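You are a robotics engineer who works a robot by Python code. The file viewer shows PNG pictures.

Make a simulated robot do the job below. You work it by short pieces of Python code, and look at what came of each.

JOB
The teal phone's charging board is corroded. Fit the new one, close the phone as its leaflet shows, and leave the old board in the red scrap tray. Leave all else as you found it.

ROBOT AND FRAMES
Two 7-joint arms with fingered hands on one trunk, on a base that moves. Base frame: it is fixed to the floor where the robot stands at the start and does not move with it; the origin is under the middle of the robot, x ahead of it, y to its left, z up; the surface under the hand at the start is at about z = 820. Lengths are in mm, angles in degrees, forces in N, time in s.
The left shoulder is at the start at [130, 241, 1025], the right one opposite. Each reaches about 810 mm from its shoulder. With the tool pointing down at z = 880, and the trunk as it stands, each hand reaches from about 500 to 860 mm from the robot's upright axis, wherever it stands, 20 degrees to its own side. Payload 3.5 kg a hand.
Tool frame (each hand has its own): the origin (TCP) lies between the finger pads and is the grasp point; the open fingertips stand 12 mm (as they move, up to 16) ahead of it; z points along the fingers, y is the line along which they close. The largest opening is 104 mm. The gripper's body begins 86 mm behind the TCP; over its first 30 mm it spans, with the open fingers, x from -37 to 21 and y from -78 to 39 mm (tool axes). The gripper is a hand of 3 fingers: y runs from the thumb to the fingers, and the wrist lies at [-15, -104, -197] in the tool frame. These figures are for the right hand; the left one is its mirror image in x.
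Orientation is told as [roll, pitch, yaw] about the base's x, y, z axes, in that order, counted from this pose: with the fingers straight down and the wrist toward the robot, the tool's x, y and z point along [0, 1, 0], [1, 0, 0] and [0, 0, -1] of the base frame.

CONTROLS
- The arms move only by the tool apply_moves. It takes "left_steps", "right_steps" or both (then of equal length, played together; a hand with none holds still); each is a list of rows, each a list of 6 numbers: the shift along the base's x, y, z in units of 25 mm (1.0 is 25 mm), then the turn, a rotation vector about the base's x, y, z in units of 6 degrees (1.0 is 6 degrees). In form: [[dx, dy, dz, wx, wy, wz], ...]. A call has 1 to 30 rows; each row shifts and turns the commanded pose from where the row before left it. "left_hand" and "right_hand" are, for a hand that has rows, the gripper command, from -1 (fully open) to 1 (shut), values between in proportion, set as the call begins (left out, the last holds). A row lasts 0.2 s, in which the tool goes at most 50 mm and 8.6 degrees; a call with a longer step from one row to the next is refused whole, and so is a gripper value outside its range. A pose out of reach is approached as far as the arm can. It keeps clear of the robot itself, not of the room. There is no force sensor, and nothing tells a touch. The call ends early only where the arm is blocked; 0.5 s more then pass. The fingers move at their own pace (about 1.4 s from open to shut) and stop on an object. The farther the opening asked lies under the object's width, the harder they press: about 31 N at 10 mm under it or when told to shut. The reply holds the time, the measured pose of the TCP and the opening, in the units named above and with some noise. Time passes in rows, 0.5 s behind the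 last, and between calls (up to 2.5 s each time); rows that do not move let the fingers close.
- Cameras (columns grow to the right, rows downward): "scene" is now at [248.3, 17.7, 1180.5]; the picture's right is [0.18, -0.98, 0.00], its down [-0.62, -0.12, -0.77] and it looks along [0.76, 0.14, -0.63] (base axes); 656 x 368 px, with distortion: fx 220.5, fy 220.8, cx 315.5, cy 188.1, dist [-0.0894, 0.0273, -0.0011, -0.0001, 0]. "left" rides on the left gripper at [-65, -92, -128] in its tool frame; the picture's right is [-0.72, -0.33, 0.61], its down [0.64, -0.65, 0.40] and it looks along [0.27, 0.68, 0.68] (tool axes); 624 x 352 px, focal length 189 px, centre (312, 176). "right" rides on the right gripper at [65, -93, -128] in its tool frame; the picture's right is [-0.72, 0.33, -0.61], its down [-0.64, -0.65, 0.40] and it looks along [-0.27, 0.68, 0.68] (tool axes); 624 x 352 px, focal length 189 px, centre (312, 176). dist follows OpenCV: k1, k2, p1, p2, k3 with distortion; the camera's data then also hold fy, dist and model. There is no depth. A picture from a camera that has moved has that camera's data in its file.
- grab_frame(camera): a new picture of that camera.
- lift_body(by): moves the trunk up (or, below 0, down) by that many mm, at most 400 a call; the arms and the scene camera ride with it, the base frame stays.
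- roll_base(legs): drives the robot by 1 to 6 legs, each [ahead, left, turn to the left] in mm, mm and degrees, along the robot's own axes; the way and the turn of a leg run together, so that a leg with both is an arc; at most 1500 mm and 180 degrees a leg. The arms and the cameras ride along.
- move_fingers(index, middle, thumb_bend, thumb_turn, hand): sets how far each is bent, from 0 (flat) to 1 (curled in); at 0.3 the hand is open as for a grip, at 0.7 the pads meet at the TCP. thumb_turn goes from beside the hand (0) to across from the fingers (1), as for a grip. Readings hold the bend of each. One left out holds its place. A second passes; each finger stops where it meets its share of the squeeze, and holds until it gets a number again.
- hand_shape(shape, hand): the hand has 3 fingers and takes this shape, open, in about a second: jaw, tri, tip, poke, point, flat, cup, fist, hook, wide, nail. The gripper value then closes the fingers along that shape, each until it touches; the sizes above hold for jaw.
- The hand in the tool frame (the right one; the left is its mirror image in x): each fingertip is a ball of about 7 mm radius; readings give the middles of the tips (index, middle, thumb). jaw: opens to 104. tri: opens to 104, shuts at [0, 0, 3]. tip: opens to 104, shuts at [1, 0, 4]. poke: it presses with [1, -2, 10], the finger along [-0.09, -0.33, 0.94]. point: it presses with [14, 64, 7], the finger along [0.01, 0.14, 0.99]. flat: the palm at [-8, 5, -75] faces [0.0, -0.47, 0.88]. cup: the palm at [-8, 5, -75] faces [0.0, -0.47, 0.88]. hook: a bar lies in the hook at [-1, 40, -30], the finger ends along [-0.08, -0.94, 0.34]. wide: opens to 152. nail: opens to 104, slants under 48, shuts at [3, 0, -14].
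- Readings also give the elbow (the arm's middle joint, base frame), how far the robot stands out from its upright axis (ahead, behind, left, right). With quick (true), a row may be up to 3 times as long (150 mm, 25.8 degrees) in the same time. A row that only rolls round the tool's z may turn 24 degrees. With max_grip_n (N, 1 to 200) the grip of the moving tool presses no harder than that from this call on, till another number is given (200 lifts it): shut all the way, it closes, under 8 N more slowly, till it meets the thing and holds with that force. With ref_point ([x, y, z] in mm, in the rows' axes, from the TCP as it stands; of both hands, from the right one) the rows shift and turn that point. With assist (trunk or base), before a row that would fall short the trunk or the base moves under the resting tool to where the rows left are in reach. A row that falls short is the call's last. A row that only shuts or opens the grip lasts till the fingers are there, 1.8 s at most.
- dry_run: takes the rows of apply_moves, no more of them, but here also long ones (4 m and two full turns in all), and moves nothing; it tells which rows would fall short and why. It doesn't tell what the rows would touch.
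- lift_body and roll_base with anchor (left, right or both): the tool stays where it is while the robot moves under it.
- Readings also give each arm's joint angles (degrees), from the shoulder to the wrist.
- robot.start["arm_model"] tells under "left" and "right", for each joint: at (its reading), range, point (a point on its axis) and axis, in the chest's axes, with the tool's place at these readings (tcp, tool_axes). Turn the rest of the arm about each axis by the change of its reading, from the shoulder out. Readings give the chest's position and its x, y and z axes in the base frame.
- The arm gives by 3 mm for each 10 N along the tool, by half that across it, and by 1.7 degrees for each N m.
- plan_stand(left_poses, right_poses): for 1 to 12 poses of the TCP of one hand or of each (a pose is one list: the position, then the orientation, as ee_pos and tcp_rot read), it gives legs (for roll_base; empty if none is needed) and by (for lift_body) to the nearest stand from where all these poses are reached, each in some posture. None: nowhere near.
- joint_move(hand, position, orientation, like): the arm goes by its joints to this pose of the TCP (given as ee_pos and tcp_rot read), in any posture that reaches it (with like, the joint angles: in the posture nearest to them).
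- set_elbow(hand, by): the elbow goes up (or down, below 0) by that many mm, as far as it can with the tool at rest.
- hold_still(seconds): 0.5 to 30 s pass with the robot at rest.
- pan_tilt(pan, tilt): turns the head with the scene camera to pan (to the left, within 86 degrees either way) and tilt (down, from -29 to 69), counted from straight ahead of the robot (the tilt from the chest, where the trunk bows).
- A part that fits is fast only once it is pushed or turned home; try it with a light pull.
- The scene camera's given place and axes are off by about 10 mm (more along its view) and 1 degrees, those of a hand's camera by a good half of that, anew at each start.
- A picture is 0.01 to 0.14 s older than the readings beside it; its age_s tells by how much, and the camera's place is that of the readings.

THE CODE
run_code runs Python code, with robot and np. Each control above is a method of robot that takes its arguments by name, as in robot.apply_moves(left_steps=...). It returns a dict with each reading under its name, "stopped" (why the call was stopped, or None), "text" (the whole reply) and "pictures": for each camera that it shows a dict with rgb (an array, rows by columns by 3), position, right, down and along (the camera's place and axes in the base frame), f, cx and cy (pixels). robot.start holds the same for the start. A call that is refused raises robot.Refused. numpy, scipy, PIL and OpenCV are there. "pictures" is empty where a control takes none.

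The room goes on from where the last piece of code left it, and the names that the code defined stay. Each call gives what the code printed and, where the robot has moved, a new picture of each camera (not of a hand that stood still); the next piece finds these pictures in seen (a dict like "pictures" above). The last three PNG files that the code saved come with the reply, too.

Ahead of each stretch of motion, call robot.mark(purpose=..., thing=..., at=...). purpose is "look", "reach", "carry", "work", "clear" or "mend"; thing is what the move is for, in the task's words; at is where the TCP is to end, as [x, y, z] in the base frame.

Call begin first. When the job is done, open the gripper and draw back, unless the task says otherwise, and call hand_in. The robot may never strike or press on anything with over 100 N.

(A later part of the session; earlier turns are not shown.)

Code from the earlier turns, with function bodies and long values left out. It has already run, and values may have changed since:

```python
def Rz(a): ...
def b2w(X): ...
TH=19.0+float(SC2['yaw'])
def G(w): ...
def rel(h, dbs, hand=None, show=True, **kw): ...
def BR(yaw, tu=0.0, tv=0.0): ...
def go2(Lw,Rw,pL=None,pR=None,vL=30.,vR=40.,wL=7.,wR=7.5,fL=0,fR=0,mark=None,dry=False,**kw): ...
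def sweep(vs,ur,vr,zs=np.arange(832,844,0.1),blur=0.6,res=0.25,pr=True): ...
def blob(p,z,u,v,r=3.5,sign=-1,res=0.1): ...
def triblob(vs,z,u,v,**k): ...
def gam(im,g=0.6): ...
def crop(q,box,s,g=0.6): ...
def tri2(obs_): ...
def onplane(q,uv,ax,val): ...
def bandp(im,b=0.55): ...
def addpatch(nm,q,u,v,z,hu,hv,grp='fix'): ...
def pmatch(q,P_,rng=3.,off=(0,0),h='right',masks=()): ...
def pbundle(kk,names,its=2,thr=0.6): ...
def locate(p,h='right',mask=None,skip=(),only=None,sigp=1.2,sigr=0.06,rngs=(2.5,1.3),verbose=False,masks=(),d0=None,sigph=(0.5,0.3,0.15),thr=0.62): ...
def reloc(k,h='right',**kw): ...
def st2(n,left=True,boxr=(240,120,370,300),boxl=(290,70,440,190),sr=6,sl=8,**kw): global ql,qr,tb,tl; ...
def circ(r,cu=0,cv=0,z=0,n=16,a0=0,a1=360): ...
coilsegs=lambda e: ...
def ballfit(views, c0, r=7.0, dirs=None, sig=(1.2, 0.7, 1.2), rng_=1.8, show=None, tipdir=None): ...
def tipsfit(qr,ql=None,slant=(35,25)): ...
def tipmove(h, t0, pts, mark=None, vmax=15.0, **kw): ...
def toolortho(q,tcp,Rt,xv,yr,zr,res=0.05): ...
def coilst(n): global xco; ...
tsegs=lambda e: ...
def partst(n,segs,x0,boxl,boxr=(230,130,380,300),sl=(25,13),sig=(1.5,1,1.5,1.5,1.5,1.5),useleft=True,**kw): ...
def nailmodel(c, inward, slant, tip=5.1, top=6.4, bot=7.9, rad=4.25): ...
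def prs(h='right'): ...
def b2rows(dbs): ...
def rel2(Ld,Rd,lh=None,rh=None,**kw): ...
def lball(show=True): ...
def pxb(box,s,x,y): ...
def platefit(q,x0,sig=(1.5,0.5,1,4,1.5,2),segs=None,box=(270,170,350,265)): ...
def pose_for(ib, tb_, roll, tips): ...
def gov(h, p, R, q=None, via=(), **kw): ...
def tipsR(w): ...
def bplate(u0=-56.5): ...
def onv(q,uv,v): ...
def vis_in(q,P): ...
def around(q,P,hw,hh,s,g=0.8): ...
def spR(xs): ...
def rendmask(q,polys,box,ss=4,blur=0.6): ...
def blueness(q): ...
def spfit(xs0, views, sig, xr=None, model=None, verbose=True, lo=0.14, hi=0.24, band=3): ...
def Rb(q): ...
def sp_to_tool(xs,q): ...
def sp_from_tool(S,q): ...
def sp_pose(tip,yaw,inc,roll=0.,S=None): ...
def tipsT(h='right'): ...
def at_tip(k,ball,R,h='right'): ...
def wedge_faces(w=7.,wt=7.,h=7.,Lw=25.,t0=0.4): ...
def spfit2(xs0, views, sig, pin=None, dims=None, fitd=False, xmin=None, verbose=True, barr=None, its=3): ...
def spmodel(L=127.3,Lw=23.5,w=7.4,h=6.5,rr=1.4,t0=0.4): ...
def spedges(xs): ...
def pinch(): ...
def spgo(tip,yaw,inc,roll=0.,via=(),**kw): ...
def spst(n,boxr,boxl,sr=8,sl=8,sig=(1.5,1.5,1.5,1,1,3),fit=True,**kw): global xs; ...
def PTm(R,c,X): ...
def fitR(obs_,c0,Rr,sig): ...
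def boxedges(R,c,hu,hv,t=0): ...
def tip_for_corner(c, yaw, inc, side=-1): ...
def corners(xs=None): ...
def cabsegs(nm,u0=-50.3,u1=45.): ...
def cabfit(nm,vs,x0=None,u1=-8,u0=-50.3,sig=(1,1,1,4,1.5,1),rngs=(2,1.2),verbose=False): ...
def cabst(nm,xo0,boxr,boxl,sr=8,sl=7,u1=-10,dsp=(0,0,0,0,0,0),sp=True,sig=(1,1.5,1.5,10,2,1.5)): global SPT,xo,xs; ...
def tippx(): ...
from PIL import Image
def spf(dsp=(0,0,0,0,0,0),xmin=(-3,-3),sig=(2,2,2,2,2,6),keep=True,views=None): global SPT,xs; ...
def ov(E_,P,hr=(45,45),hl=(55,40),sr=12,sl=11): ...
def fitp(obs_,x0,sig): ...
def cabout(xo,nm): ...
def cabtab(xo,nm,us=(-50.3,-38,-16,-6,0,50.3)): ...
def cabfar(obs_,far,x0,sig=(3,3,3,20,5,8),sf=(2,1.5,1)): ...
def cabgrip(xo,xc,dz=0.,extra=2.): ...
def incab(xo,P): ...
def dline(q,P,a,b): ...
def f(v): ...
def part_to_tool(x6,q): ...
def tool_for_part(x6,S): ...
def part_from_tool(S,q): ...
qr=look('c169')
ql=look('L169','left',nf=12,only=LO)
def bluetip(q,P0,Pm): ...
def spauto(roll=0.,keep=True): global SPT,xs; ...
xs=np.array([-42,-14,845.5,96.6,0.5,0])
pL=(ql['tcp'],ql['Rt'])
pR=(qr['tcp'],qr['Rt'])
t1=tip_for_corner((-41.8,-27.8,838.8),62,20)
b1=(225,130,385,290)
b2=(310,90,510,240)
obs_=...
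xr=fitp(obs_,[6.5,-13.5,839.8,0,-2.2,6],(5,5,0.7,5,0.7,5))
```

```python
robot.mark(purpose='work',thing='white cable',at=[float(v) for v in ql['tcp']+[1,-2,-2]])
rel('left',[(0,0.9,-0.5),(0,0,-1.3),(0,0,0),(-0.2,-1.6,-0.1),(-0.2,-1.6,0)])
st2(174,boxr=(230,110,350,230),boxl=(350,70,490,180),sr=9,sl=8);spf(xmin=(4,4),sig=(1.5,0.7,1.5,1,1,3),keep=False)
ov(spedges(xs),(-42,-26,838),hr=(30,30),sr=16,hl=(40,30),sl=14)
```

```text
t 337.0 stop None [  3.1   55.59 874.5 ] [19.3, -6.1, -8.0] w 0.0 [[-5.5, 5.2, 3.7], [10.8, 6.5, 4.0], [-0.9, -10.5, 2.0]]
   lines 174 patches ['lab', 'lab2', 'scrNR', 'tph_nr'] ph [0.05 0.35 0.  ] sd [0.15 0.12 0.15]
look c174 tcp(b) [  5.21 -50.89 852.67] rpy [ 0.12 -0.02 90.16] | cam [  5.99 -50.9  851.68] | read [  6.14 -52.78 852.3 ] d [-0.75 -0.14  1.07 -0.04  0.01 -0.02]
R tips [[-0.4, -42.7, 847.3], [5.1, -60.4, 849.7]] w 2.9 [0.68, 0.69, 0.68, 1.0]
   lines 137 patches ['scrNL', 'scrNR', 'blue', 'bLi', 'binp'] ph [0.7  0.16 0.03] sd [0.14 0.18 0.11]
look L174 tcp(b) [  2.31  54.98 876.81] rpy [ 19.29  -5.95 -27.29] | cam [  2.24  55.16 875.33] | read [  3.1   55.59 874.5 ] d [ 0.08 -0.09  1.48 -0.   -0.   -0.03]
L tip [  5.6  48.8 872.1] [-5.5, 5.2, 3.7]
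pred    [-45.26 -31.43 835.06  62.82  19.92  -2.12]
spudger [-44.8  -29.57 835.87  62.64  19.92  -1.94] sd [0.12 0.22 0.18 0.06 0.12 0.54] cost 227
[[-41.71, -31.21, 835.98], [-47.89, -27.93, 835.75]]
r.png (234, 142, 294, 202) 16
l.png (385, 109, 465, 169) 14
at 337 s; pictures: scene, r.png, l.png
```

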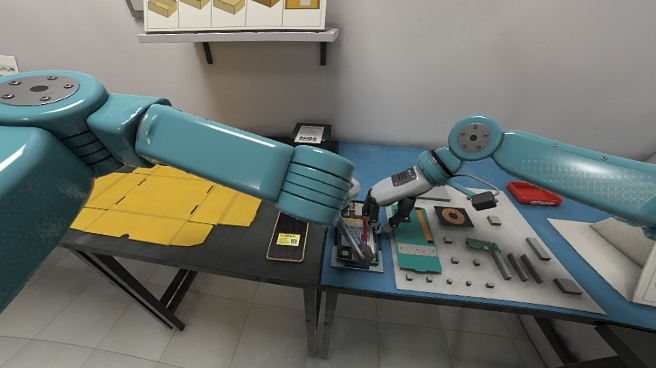

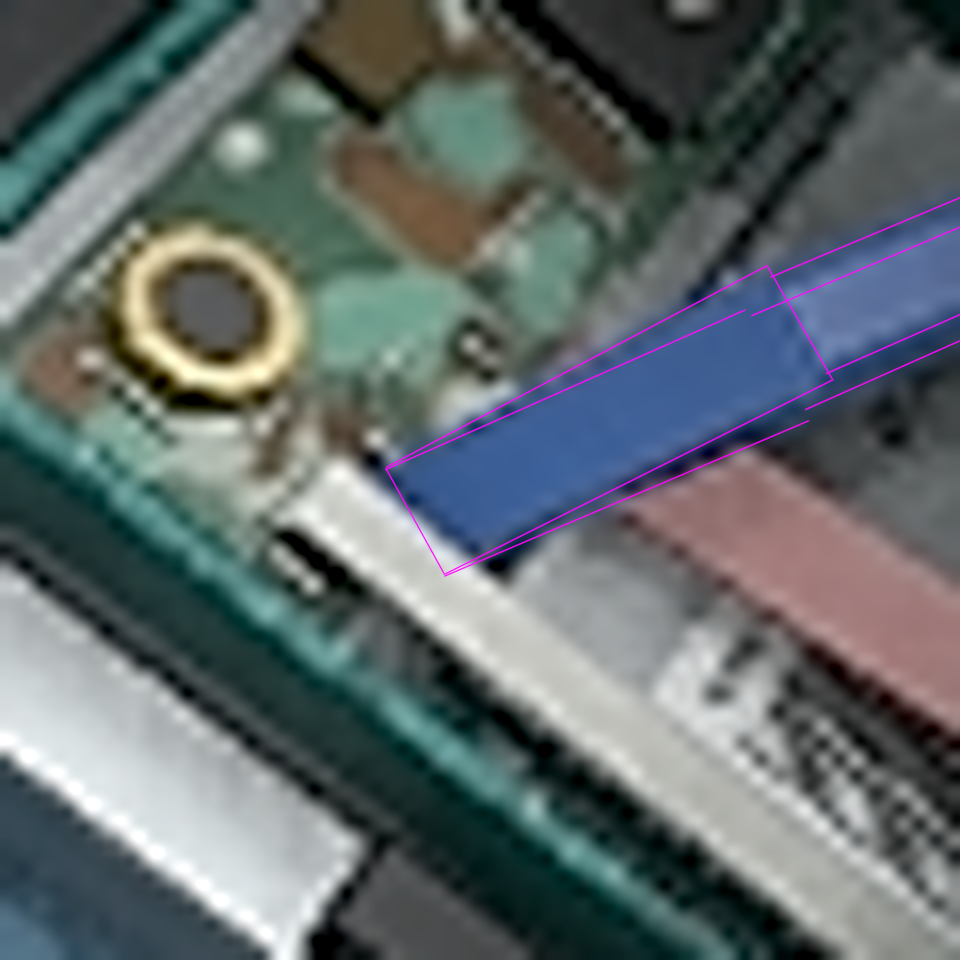

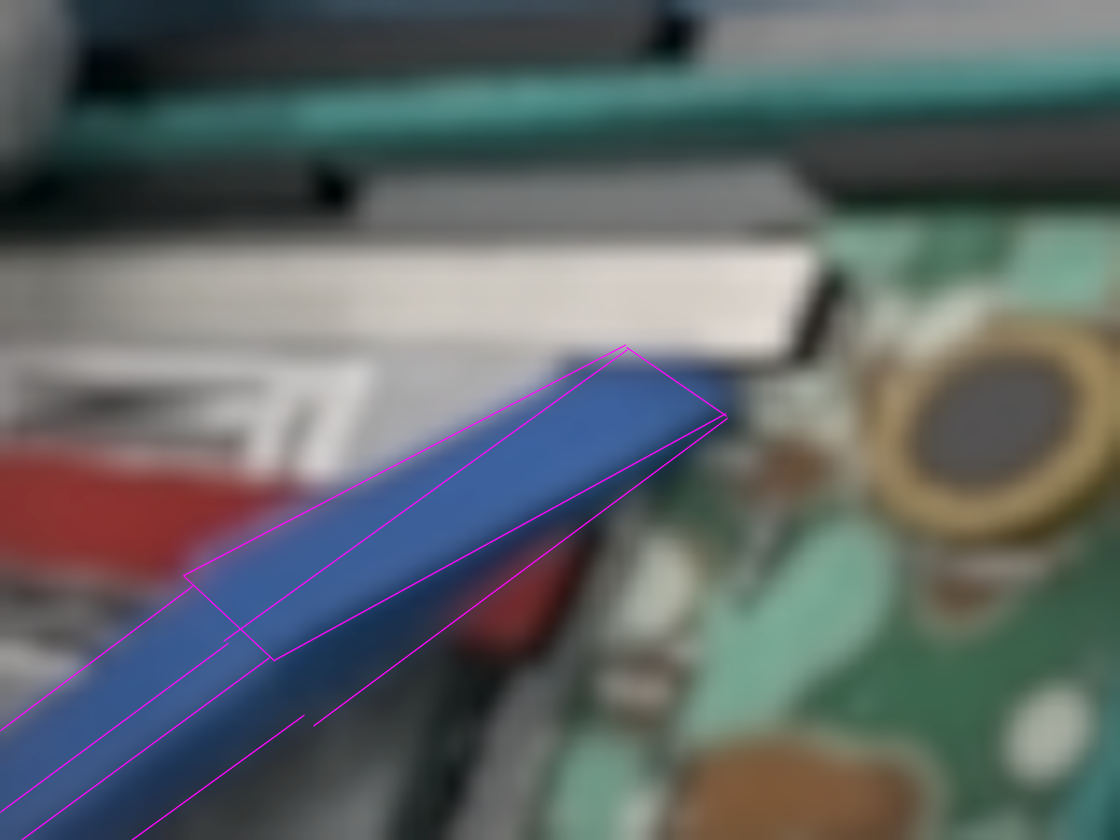

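```python
SPT=sp_to_tool(xs,ql)
spgo(xs[:3]+[-0.4,-1.0,0.2],62.6,14,roll=-2,vmax=3,wmax=2,mark=('work','white cable'))
st2(175,boxr=(230,110,350,230),boxl=(350,70,490,180),sr=9,sl=8);spf(xmin=(4,4),sig=(1.5,0.7,1.5,1,2,3),keep=False)
xw,W_=cabfit('white',[qr,ql],u1=-10,sig=(1,1,1,10,1.5,1),rngs=(2,1.2))
ov(spedges(xs)+W_,(-30,-24,838),hr=(45,40),sr=12,hl=(70,40),sl=9)
```

```text
t 338.4 [  3.83  58.3  864.  ] [13.9, -6.0, -7.4] w 0.0 [[-5.5, 5.2, 3.7], [10.8, 6.5, 4.0], [0.7, -11.4, 1.8]] [0.7, 0.7, 0.67, 1.0]
   lines 175 patches ['lab', 'lab2', 'scrNR', 'tph_nr'] ph [0.05 0.35 0.  ] sd [0.15 0.11 0.13]
look c175 tcp(b) [  5.3  -50.68 851.96] rpy [ 0.14  0.03 90.17] | cam [  5.92 -51.48 852.64] | read [  6.02 -52.84 851.4 ] d [-0.81  0.59 -0.64 -0.02  0.01  0.01]
R tips [[-1.6, -42.1, 847.5], [5.2, -60.2, 849.0]] w 4.3 [0.69, 0.69, 0.68, 1.0]
   lines 138 patches ['scrNL', 'scrNR', 'blue', 'dark', 'bLi'] ph [ 0.26 -0.04  0.03] sd [0.14 0.18 0.12]
look L175 tcp(b) [  4.03  57.36 866.57] rpy [ 13.82  -5.88 -26.6 ] | cam [  4.11  57.83 865.17] | read [  3.83  58.3  864.  ] d [ 0.09 -0.46  1.43 -0.03 -0.01  0.02]
L tip [  7.1  50.8 862.2] [-5.5, 5.2, 3.7]
pred    [-44.49 -30.34 834.99  62.75  14.47  -1.91]
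spudger [-44.85 -29.64 837.14  62.41  13.26  -1.58] sd [0.11 0.19 0.12 0.07 0.12 0.49] cost 265
[[-41.76, -31.28, 837.23], [-47.94, -28.0, 837.04]]
white [ -0.69 -33.86 838.48   1.24   0.17   0.29] near [-50.99 -34.12 838.64] far [ 49.61 -33.6  838.33]
r.png (231, 139, 321, 219) 12
l.png (338, 100, 478, 180) 9
at 338 s; pictures: scene, left, r.png, l.png
```

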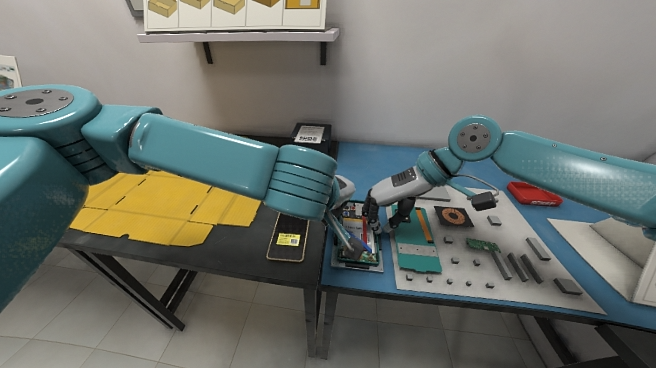

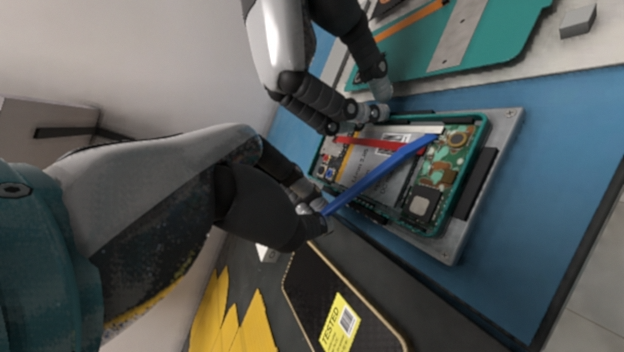

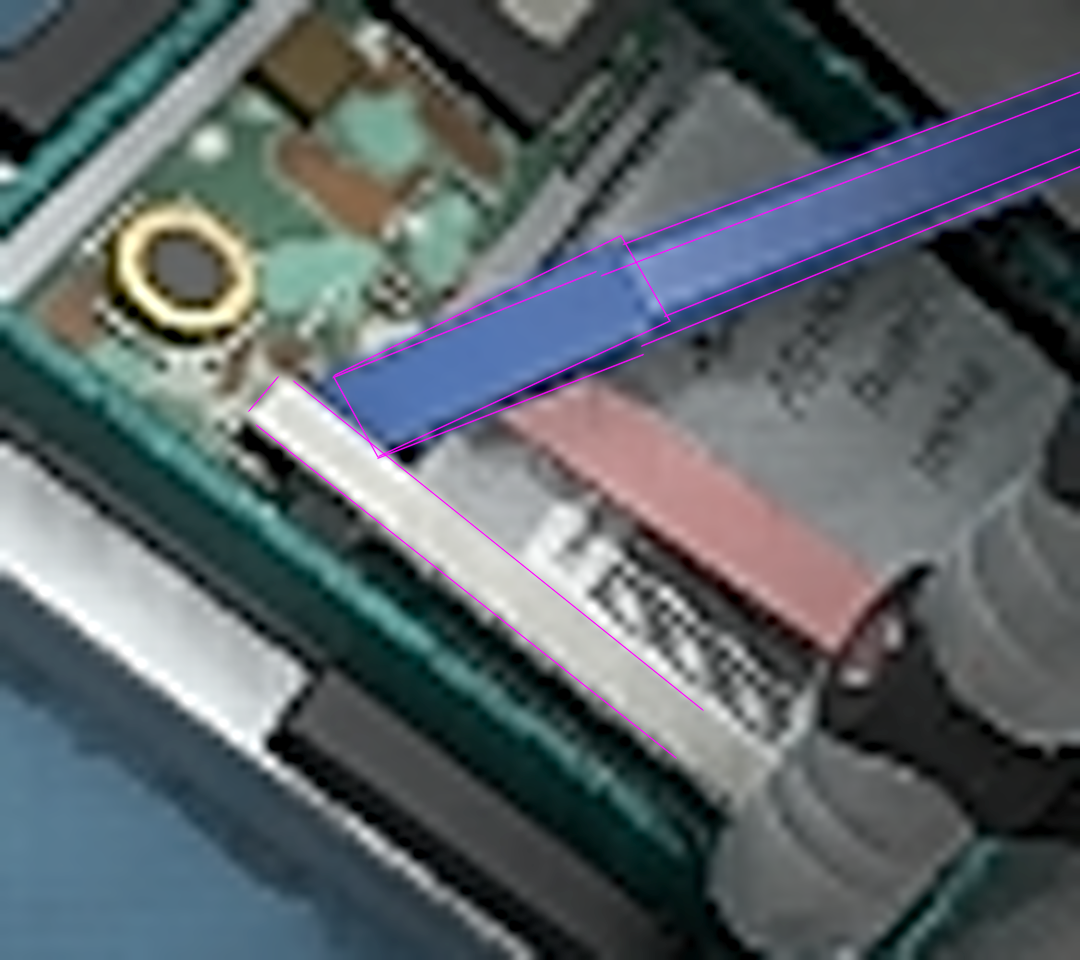

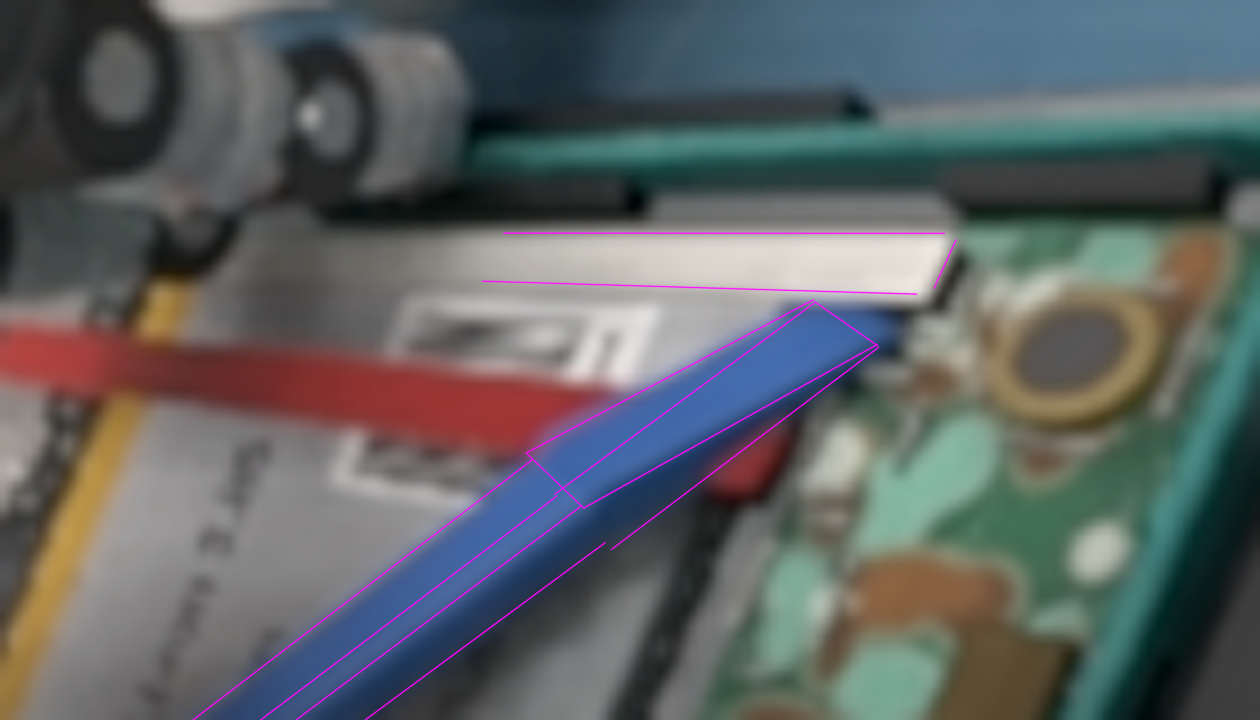

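```python
rel('left',[(0,-0.5,1.5),(0,-0.5,2)])
st2(176,boxr=(230,110,350,230),boxl=(350,70,490,180),sr=9,sl=8);spf(xmin=(4,4),sig=(1.5,0.7,1.5,1,2,3),keep=False)
xw,W_=cabfit('white',[qr,ql],x0=np.array(xw)+[0,0,0.5,0,0.7,0],u1=-10,sig=(1,1,1,10,1.5,1),rngs=(2,1.2))
ov(spedges(xs)+W_,(-30,-24,838),hr=(45,40),sr=12,hl=(70,40),sl=9)
```

```text
t 339.0 stop None [  3.96  58.04 867.1 ] [13.6, -6.2, -7.4] w 0.0 [[-5.5, 5.2, 3.7], [10.8, 6.5, 4.0], [0.2, -11.1, 2.7]]
   lines 173 patches ['lab', 'lab2', 'scrNR', 'tph_nr'] ph [0.05 0.35 0.  ] sd [0.15 0.11 0.14]
look c176 tcp(b) [  5.19 -50.66 851.94] rpy [ 0.15  0.05 90.18] | cam [  5.9  -51.44 852.68] | read [  5.92 -52.8  851.4 ] d [-0.89  0.52 -0.72 -0.01  0.01  0.01]
R tips [[-1.7, -42.1, 847.4], [5.1, -60.2, 848.9]] w 4.4 [0.69, 0.69, 0.68, 1.0]
   lines 138 patches ['scrNL', 'scrNR', 'blue', 'dark', 'bLi'] ph [ 0.17 -0.16  0.03] sd [0.14 0.18 0.13]
look L176 tcp(b) [  3.73  56.89 869.05] rpy [ 13.45  -6.16 -26.61] | cam [  4.43  56.64 866.67] | read [  3.96  58.04 867.1 ] d [-0.69 -0.02  2.41 -0.02 -0.    0.04]
L tip [  6.8  50.3 864.8] [-5.5, 5.2, 3.7]
pred    [-44.82 -31.02 838.1   62.77  14.11  -2.2 ]
spudger [-44.82 -29.49 837.01  62.49  14.83  -1.53] sd [0.11 0.2  0.14 0.07 0.12 0.49] cost 261
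[[-41.73, -31.13, 837.1], [-47.91, -27.86, 836.92]]
white [ -0.65 -34.07 838.41   0.92  -0.17  -0.03] near [-50.95 -34.05 838.26] far [ 49.65 -34.1  838.56]
r.png (231, 139, 321, 219) 12
l.png (339, 103, 479, 183) 9
at 339 s; pictures: scene, r.png, l.png
```

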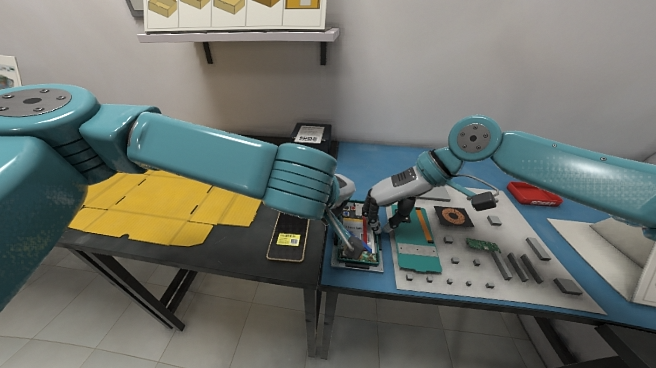

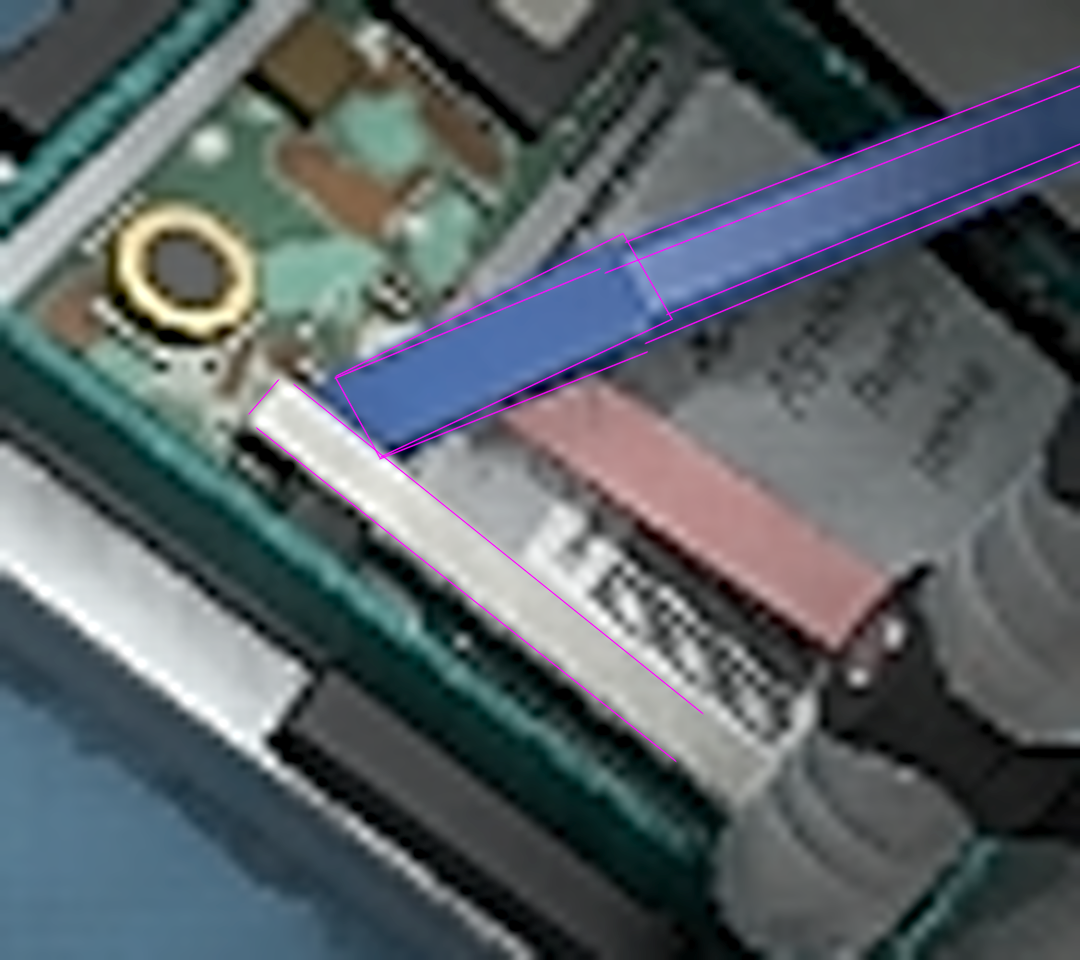

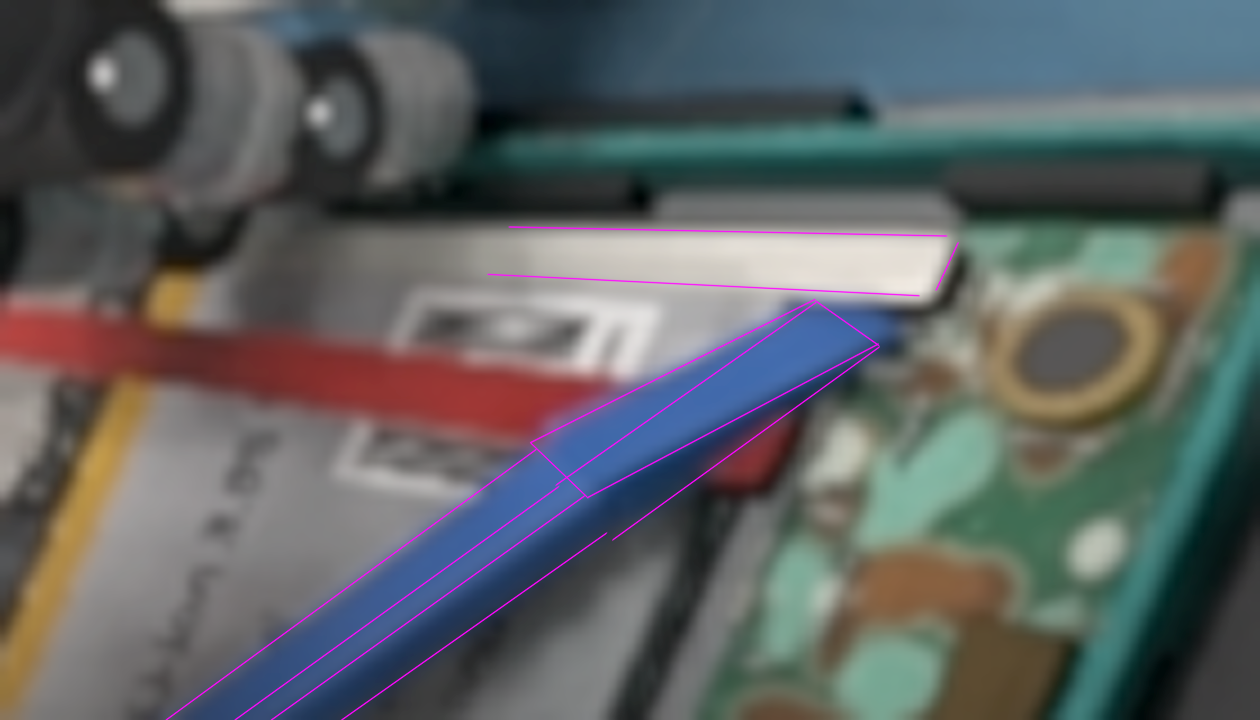

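```python
x0_=sp_from_tool(SPT,ql)
spgo([x0_[0],x0_[1]+0.3,835.0],62.7,6.5,roll=-2,vmax=4,wmax=2.5,mark=('work','white cable'))
st2(177,boxr=(230,110,350,230),boxl=(350,70,490,180),sr=9,sl=8);spf(dsp=(0,1,2,0,-1,0),xmin=(4,4),sig=(1.5,0.7,1.5,1,2,3),keep=False)
xw,W_=cabfit('white',[qr,ql],x0=np.array(xw)+[0,0,0.0,0,0.5,0],u1=-10,sig=(1,1,1,10,1.5,1),rngs=(2,1.2))
ov(spedges(xs)+W_,(-30,-24,838),hr=(45,40),sr=12,hl=(70,40),sl=9)
```

```text
t 340.7 [  6.44  59.4  851.9 ] [6.0, -5.6, -6.5] w 0.4 [[-5.5, 5.2, 3.7], [10.8, 6.5, 4.0], [0.2, -11.1, 2.7]] [0.7, 0.7, 0.67, 1.0]
   lines 173 patches ['lab', 'lab2', 'scrNR', 'tph_nr'] ph [0.05 0.35 0.  ] sd [0.15 0.11 0.13]
look c177 tcp(b) [  4.96 -50.72 852.21] rpy [ 0.18  0.01 90.19] | cam [  5.68 -51.5  852.91] | read [  5.7  -52.83 851.7 ] d [-0.89  0.52 -0.68 -0.01  0.01  0.01]
R tips [[-1.7, -42.7, 848.4], [4.9, -60.2, 849.2]] w 3.7 [0.69, 0.69, 0.68, 1.0]
   lines 143 patches ['scrNL', 'scrNR', 'blue', 'bLi'] ph [ 0.21 -0.02  0.02] sd [0.14 0.17 0.16]
look L177 tcp(b) [  5.49  59.36 853.56] rpy [  6.04  -5.58 -25.76] | cam [  4.82  59.35 850.05] | read [  6.44  59.4  851.9 ] d [ 0.56  0.3   3.49 -0.02 -0.03 -0.01]
L tip [  8.3  52.4 849.8] [-5.5, 5.2, 3.7]
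pred    [-44.53 -30.34 837.79  62.78   5.72  -1.75]
spudger [-44.6  -30.39 838.45  62.65   5.02  -1.09] sd [0.11 0.19 0.09 0.07 0.12 0.49] cost 292
[[-41.49, -32.0, 838.52], [-47.71, -28.77, 838.39]]
white [ -0.32 -34.63 839.03  -0.85   0.23   0.51] near [-50.61 -35.08 839.23] far [ 49.98 -34.18 838.83]
r.png (231, 139, 321, 219) 12
l.png (337, 101, 477, 181) 9
at 341 s; pictures: scene, left, r.png, l.png
```

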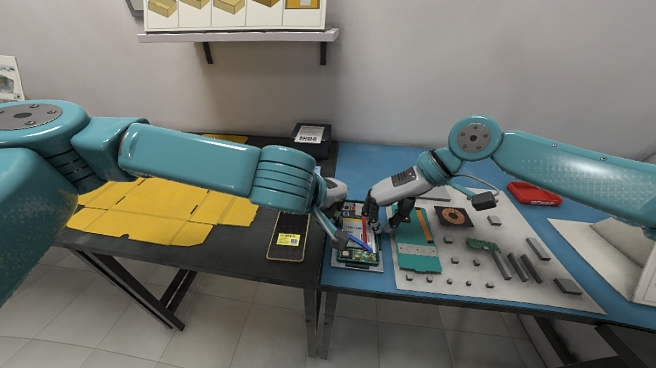

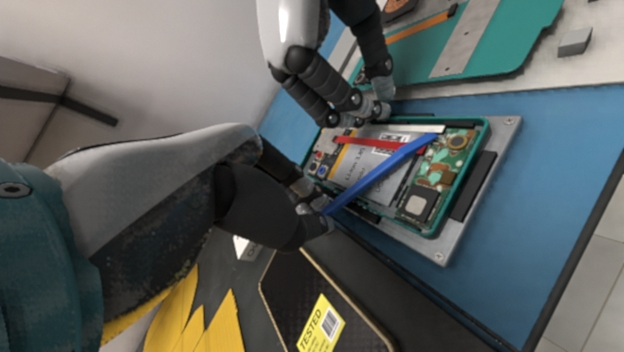

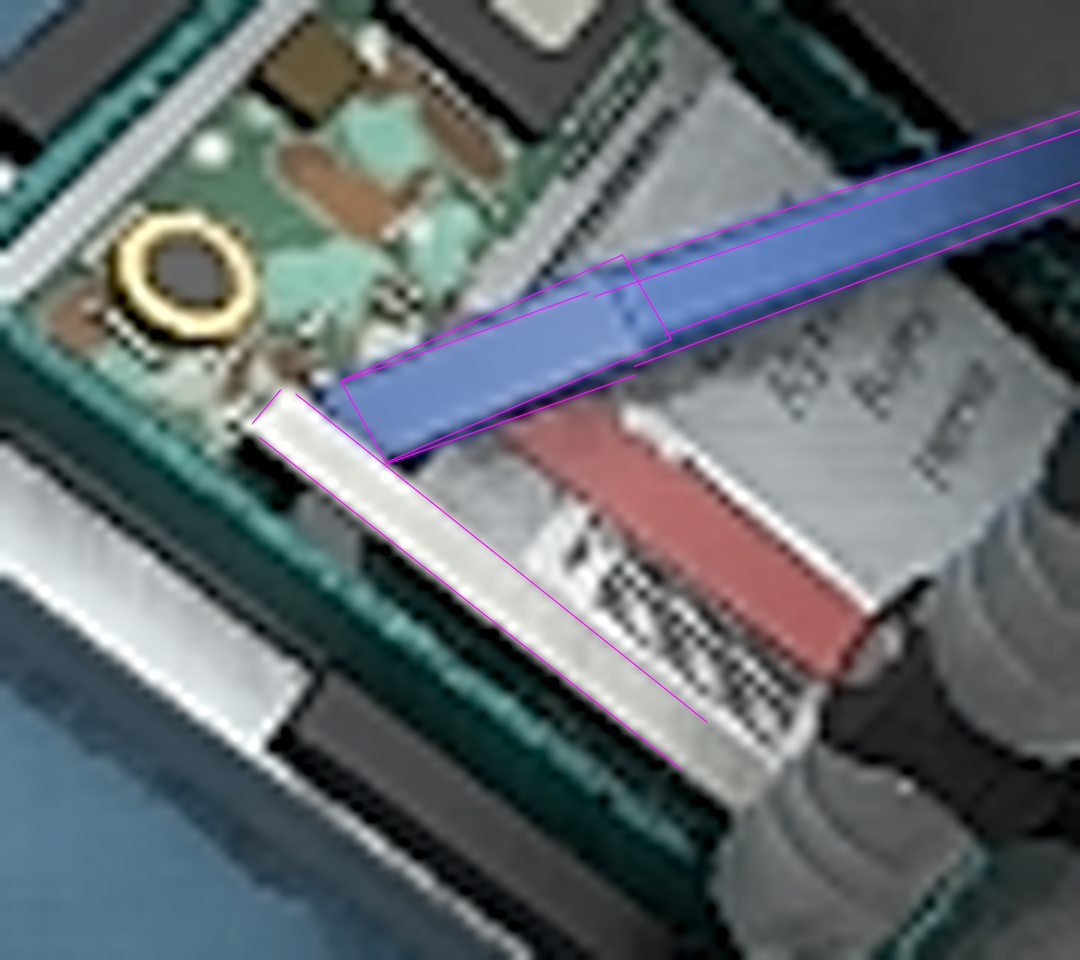

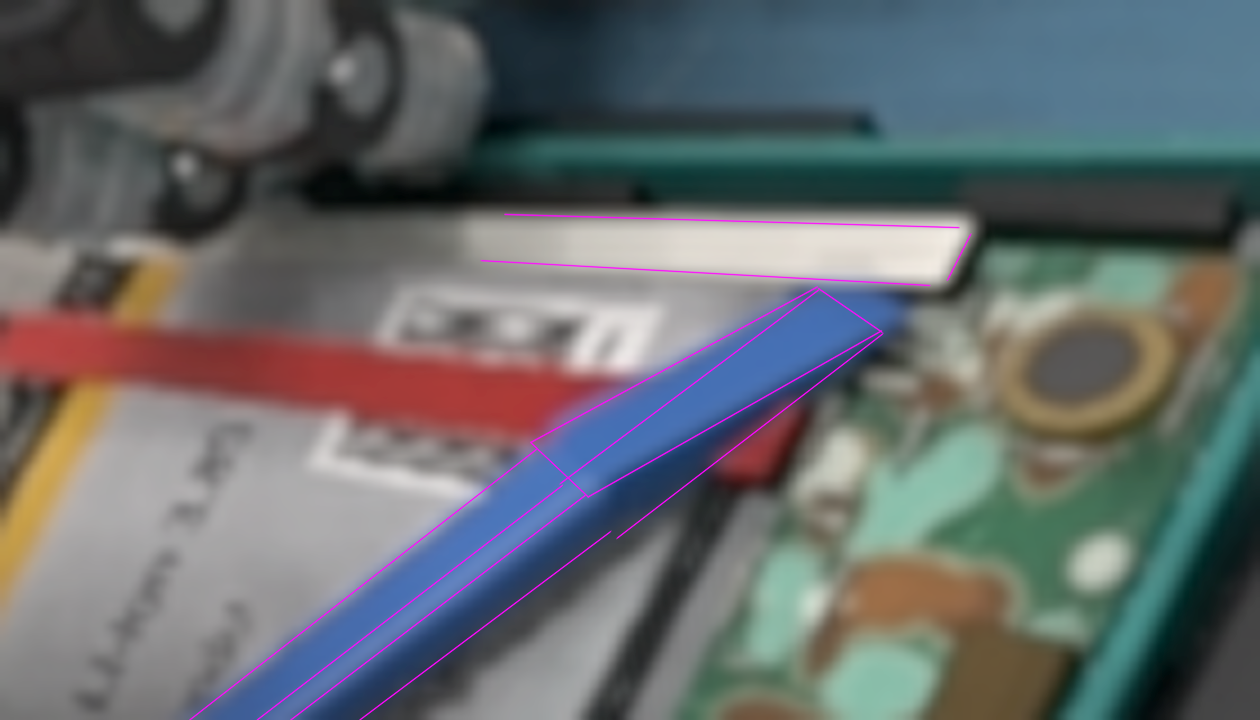

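```python
robot.mark(purpose='work',thing='white cable',at=[float(v) for v in ql['tcp']+Rz(TH)@np.array([4.5,-6,2.5])])
rel2([(1.2,-0.7,1.0),(1.3,-0.7,0.9),(1.3,-0.7,0.5),(0.4,-1.5,0),(0.3,-1.5,0),(0,-1,0)],[(0,0,2),(0,-1,3),(0,-1,3),(0,-1,2)])
st2(178,boxr=(230,110,350,230),boxl=(350,70,490,180),sr=9,sl=8);spf(dsp=(0,0,0,0,0,0),xmin=(7,7),sig=(1.5,0.7,1.5,1,2,3),keep=False)
xw,W_=cabfit('white',[qr,ql],x0=np.array(xw)+[0,-1,0.3,8,0.7,1],u1=-10,sig=(1,1,1,10,1.5,1.5),rngs=(3,2,1.2))
ov(spedges(xs)+W_,(-30,-28,838),hr=(45,40),sr=12,hl=(70,40),sl=9)
```

```text
t 342.1 [ 10.24  54.79 853.1 ] [6.1, -5.6, -6.5] w 0.4 [[-6.2, 3.9, 4.1], [10.9, 7.3, 4.7], [1.5, -11.0, 3.4]] [0.71, 0.7, 0.67, 1.0]
t 342.1 [  6.36 -55.18 859.1 ] [-0.1, 0.2, 109.4] w 3.8 [[6.5, 8.3, 4.1], [-10.9, 7.2, 3.3], [0.1, -9.5, 3.0]] [0.69, 0.69, 0.68, 1.0]
   lines 172 patches ['lab', 'lab2', 'scrNL', 'scrNR', 'tph_nr'] ph [0.05 0.35 0.  ] sd [0.16 0.12 0.15]
look c178 tcp(b) [  5.03 -53.92 859.67] rpy [-0.    0.13 90.18] | cam [  5.88 -54.16 859.4 ] | read [  6.36 -55.18 859.1 ] d [-0.87 -0.04  0.28 -0.    0.02 -0.01]
R tips [[-1.5, -45.7, 855.5], [5.0, -63.4, 856.7]] w 3.8 [0.69, 0.69, 0.68, 1.0]
   lines 131 patches ['scrNL', 'scrNR', 'blue', 'bLi'] ph [ 0.16 -0.09  0.01] sd [0.14 0.17 0.12]
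look L178 tcp(b) [ 10.17  54.71 855.09] rpy [  6.11  -5.49 -25.81] | cam [ 10.86  53.08 853.71] | read [ 10.24  54.79 853.1 ] d [-1.19  1.28  1.37 -0.01 -0.01  0.03]
L tip [ 11.6  47.7 850.7] [-6.2, 3.9, 4.1]
pred    [-39.93 -35.91 837.19  62.73   6.8   -1.66]
spudger [-41.56 -41.35 834.66  65.21   7.52  13.25] sd [0.23 0.4  0.21 0.12 0.21 0.57] cost 609
[[-38.42, -42.68, 833.87], [-44.7, -40.02, 835.46]]
white [ -0.36 -35.56 839.45  -0.15  -0.19   1.17] near [-50.65 -36.59 839.28] far [ 49.93 -34.54 839.62]
r.png (227, 143, 317, 223) 12
l.png (343, 103, 483, 183) 9
at 342 s; pictures: scene, right, left, r.png, l.png
```

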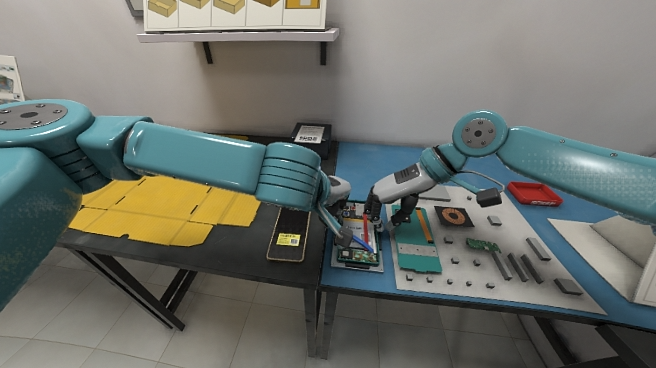

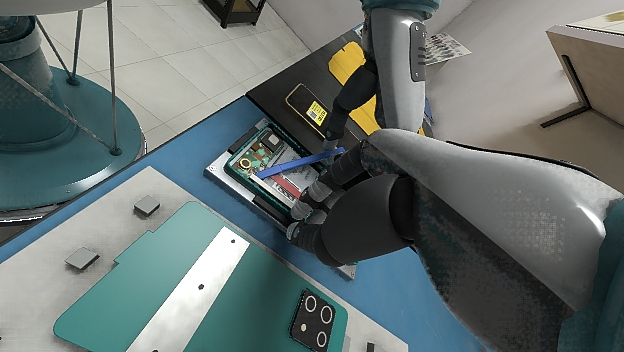

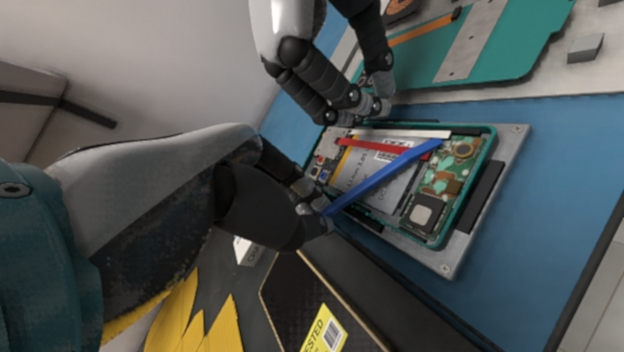

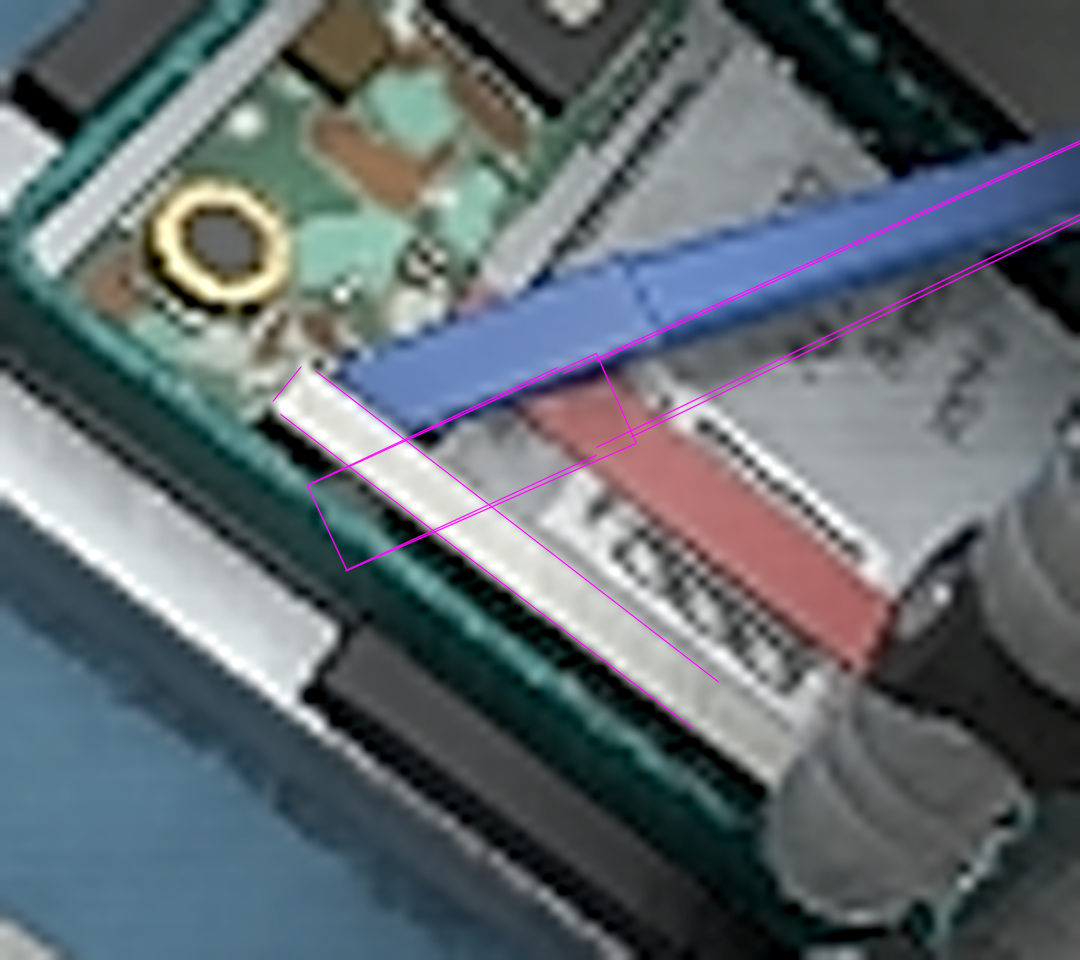

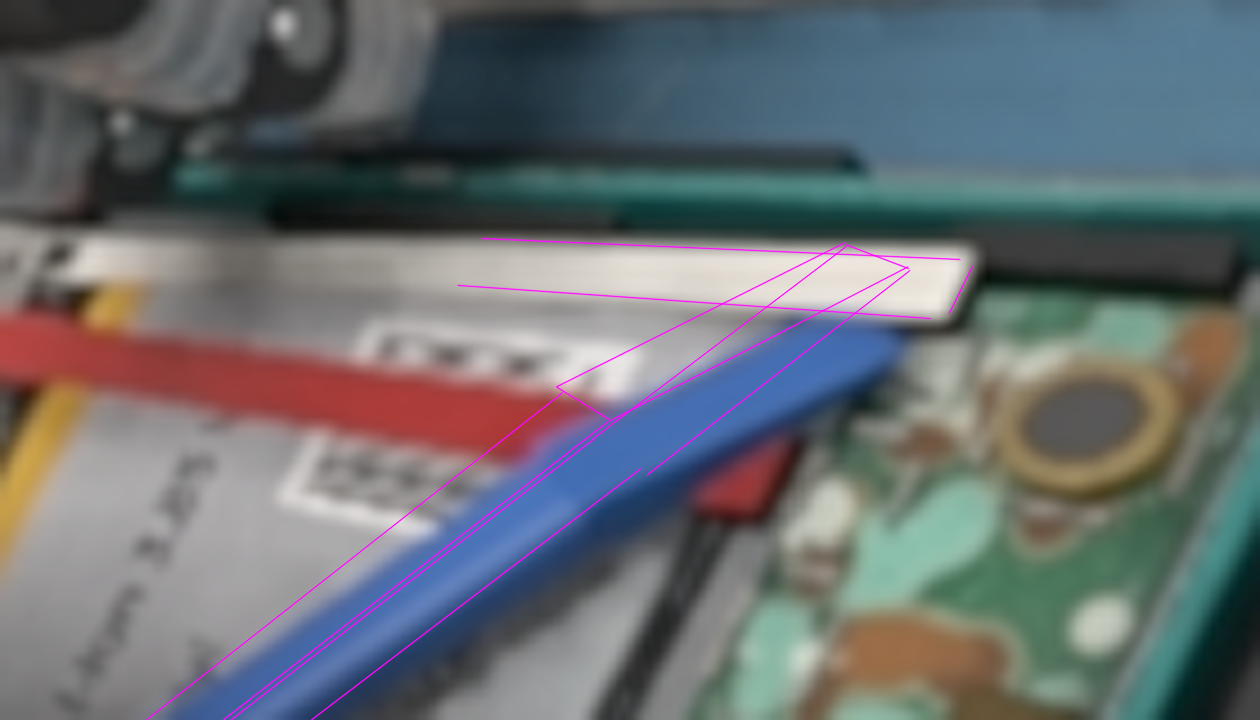

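```python
P0=pinch();t0=np.array([-45.5,-33,837.5]);d=P0-t0
x1=np.array([*t0,np.degrees(np.arctan2(d[1],d[0])),np.degrees(np.arcsin((d[2]-3.5)/np.linalg.norm(d))),0]);print(x1,np.linalg.norm(d))
b1=(227,143,317,223);b2=(343,103,483,183)
print('kink far',tri2([(qr,pxb(b1,12,660,328)),(ql,pxb(b2,9,535,442))]),'kink near',tri2([(qr,pxb(b1,12,622,258)),(ql,pxb(b2,9,578,500))]),'near corner',tri2([(qr,pxb(b1,12,335,383)),(ql,pxb(b2,9,908,347))]))
xs=spfit2(x1,[qr,ql],(2,2,1.5,2,2,6),pin=(107.5,P0,np.array([2,3,1.5])),xmin=[5,5]);print(corners())
ov(spedges(xs)+W_,(-35,-25,838),hr=(35,30),sr=15,hl=(45,30),sl=13)
```

```text
[-45.5  -33.   837.5   59.06   5.09   0.  ] 105.62933109741827
kink far (array([-31.51, -16.09, 847.78]), [0.23, 0.23]) kink near (array([-36.97, -12.36, 847.14]), [0.43, 0.43]) near corner (array([-48.08, -32.62, 837.32]), [0.17, 0.17])
spudger [-44.49 -31.32 838.82  59.46   5.64  -0.38] sd [0.12 0.18 0.09 0.07 0.12 0.53] cost 242
[[-41.47 -33.1  838.84]
 [-47.5  -29.54 838.79]]
r.png (234, 147, 304, 207) 15
l.png (373, 117, 463, 177) 13
at 342 s; pictures: r.png, l.png
```

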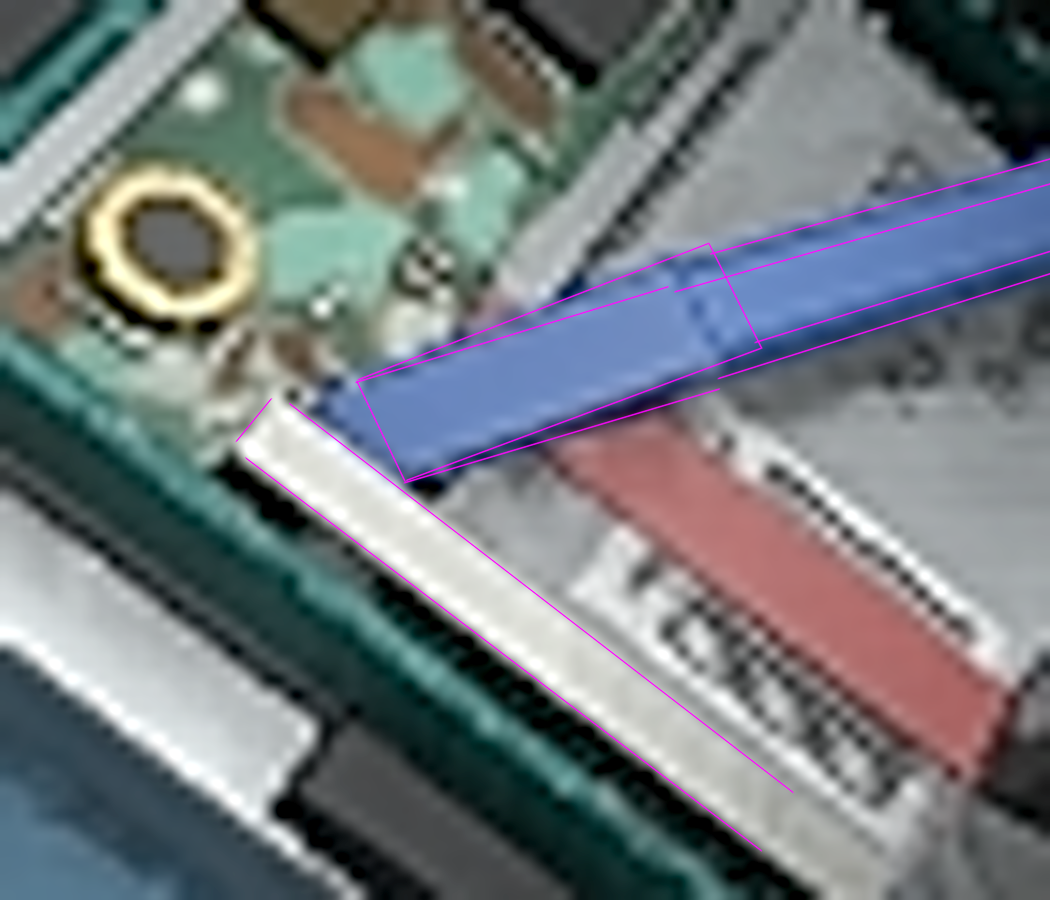

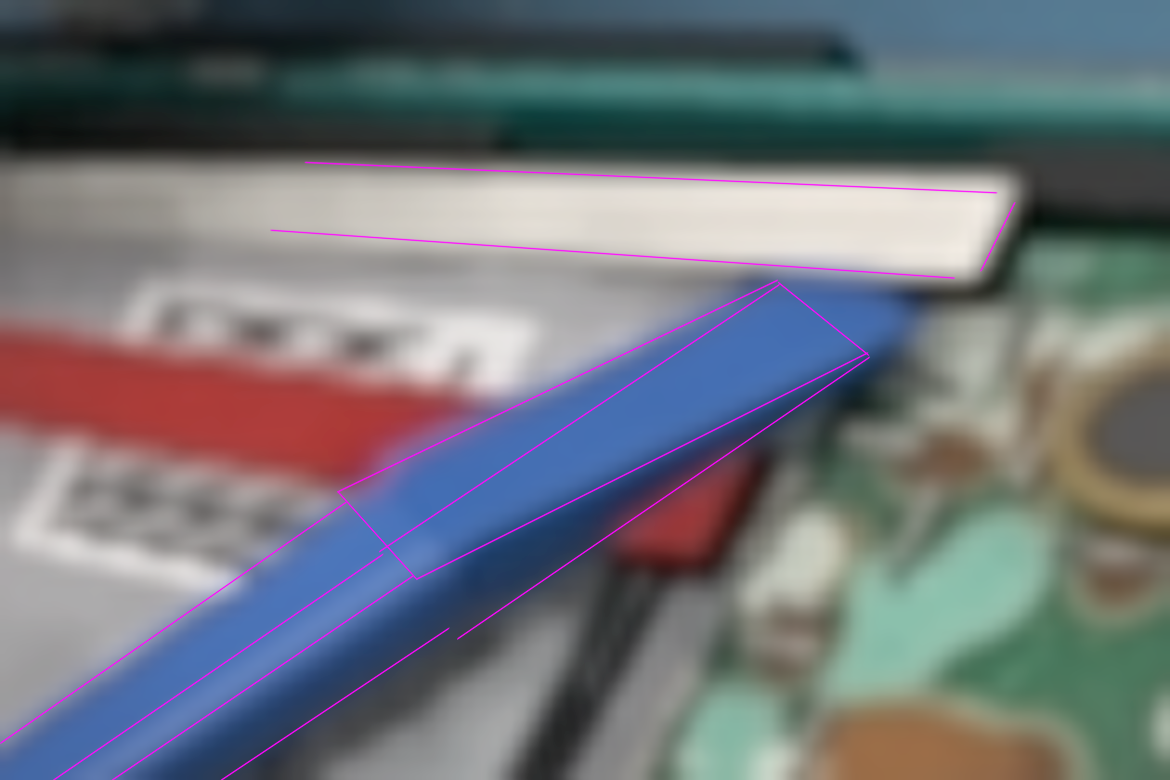

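```python
rel('left',[(0.6,1.2,0.3),(0.6,1.2,0.2),(0.5,0,0),(0,0,0)])
st2(179,boxr=(230,110,350,230),boxl=(350,70,490,180),sr=9,sl=8)
print('pred',sp_from_tool(SPT,ql).round(1),pinch())
ov([],(-35,-28,838),hr=(35,30),sr=15,hl=(45,30),sl=13)
```

```text
t 343.0 stop None [ 13.66  55.5  853.4 ] [6.1, -5.6, -6.6] w 0.4 [[-5.9, 3.8, 4.2], [10.9, 7.3, 4.7], [1.5, -11.0, 3.4]]
   lines 173 patches ['lab', 'lab2', 'scrNL', 'scrNR', 'tph_nr'] ph [0.05 0.35 0.  ] sd [0.16 0.12 0.16]
look c179 tcp(b) [  4.83 -54.13 859.39] rpy [ 0.01  0.12 90.16] | cam [  5.67 -54.4  859.2 ] | read [  6.26 -55.47 858.9 ] d [-0.87 -0.01  0.19  0.    0.02 -0.02]
R tips [[-1.7, -45.9, 855.3], [4.8, -63.6, 856.4]] w 3.8 [0.69, 0.69, 0.68, 1.0]
   lines 126 patches ['scrNL', 'scrNR', 'blue', 'red', 'bLi'] ph [ 0.3  -0.15  0.02] sd [0.14 0.17 0.12]
look L179 tcp(b) [ 12.07  55.08 856.22] rpy [  6.06  -5.49 -25.9 ] | cam [ 11.65  54.19 855.01] | read [ 13.66  55.5  853.4 ] d [ 0.09  0.93  1.17 -0.01 -0.02  0.04]
L tip [ 13.5  48.4 851.8] [-5.9, 3.8, 4.2]
pred [-38.2 -35.5 838.4  62.6   6.7  -1.7] [ 10.32  57.39 851.48]
r.png (233, 149, 303, 209) 15
l.png (378, 114, 468, 174) 13
at 343 s; pictures: scene, r.png, l.png
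```

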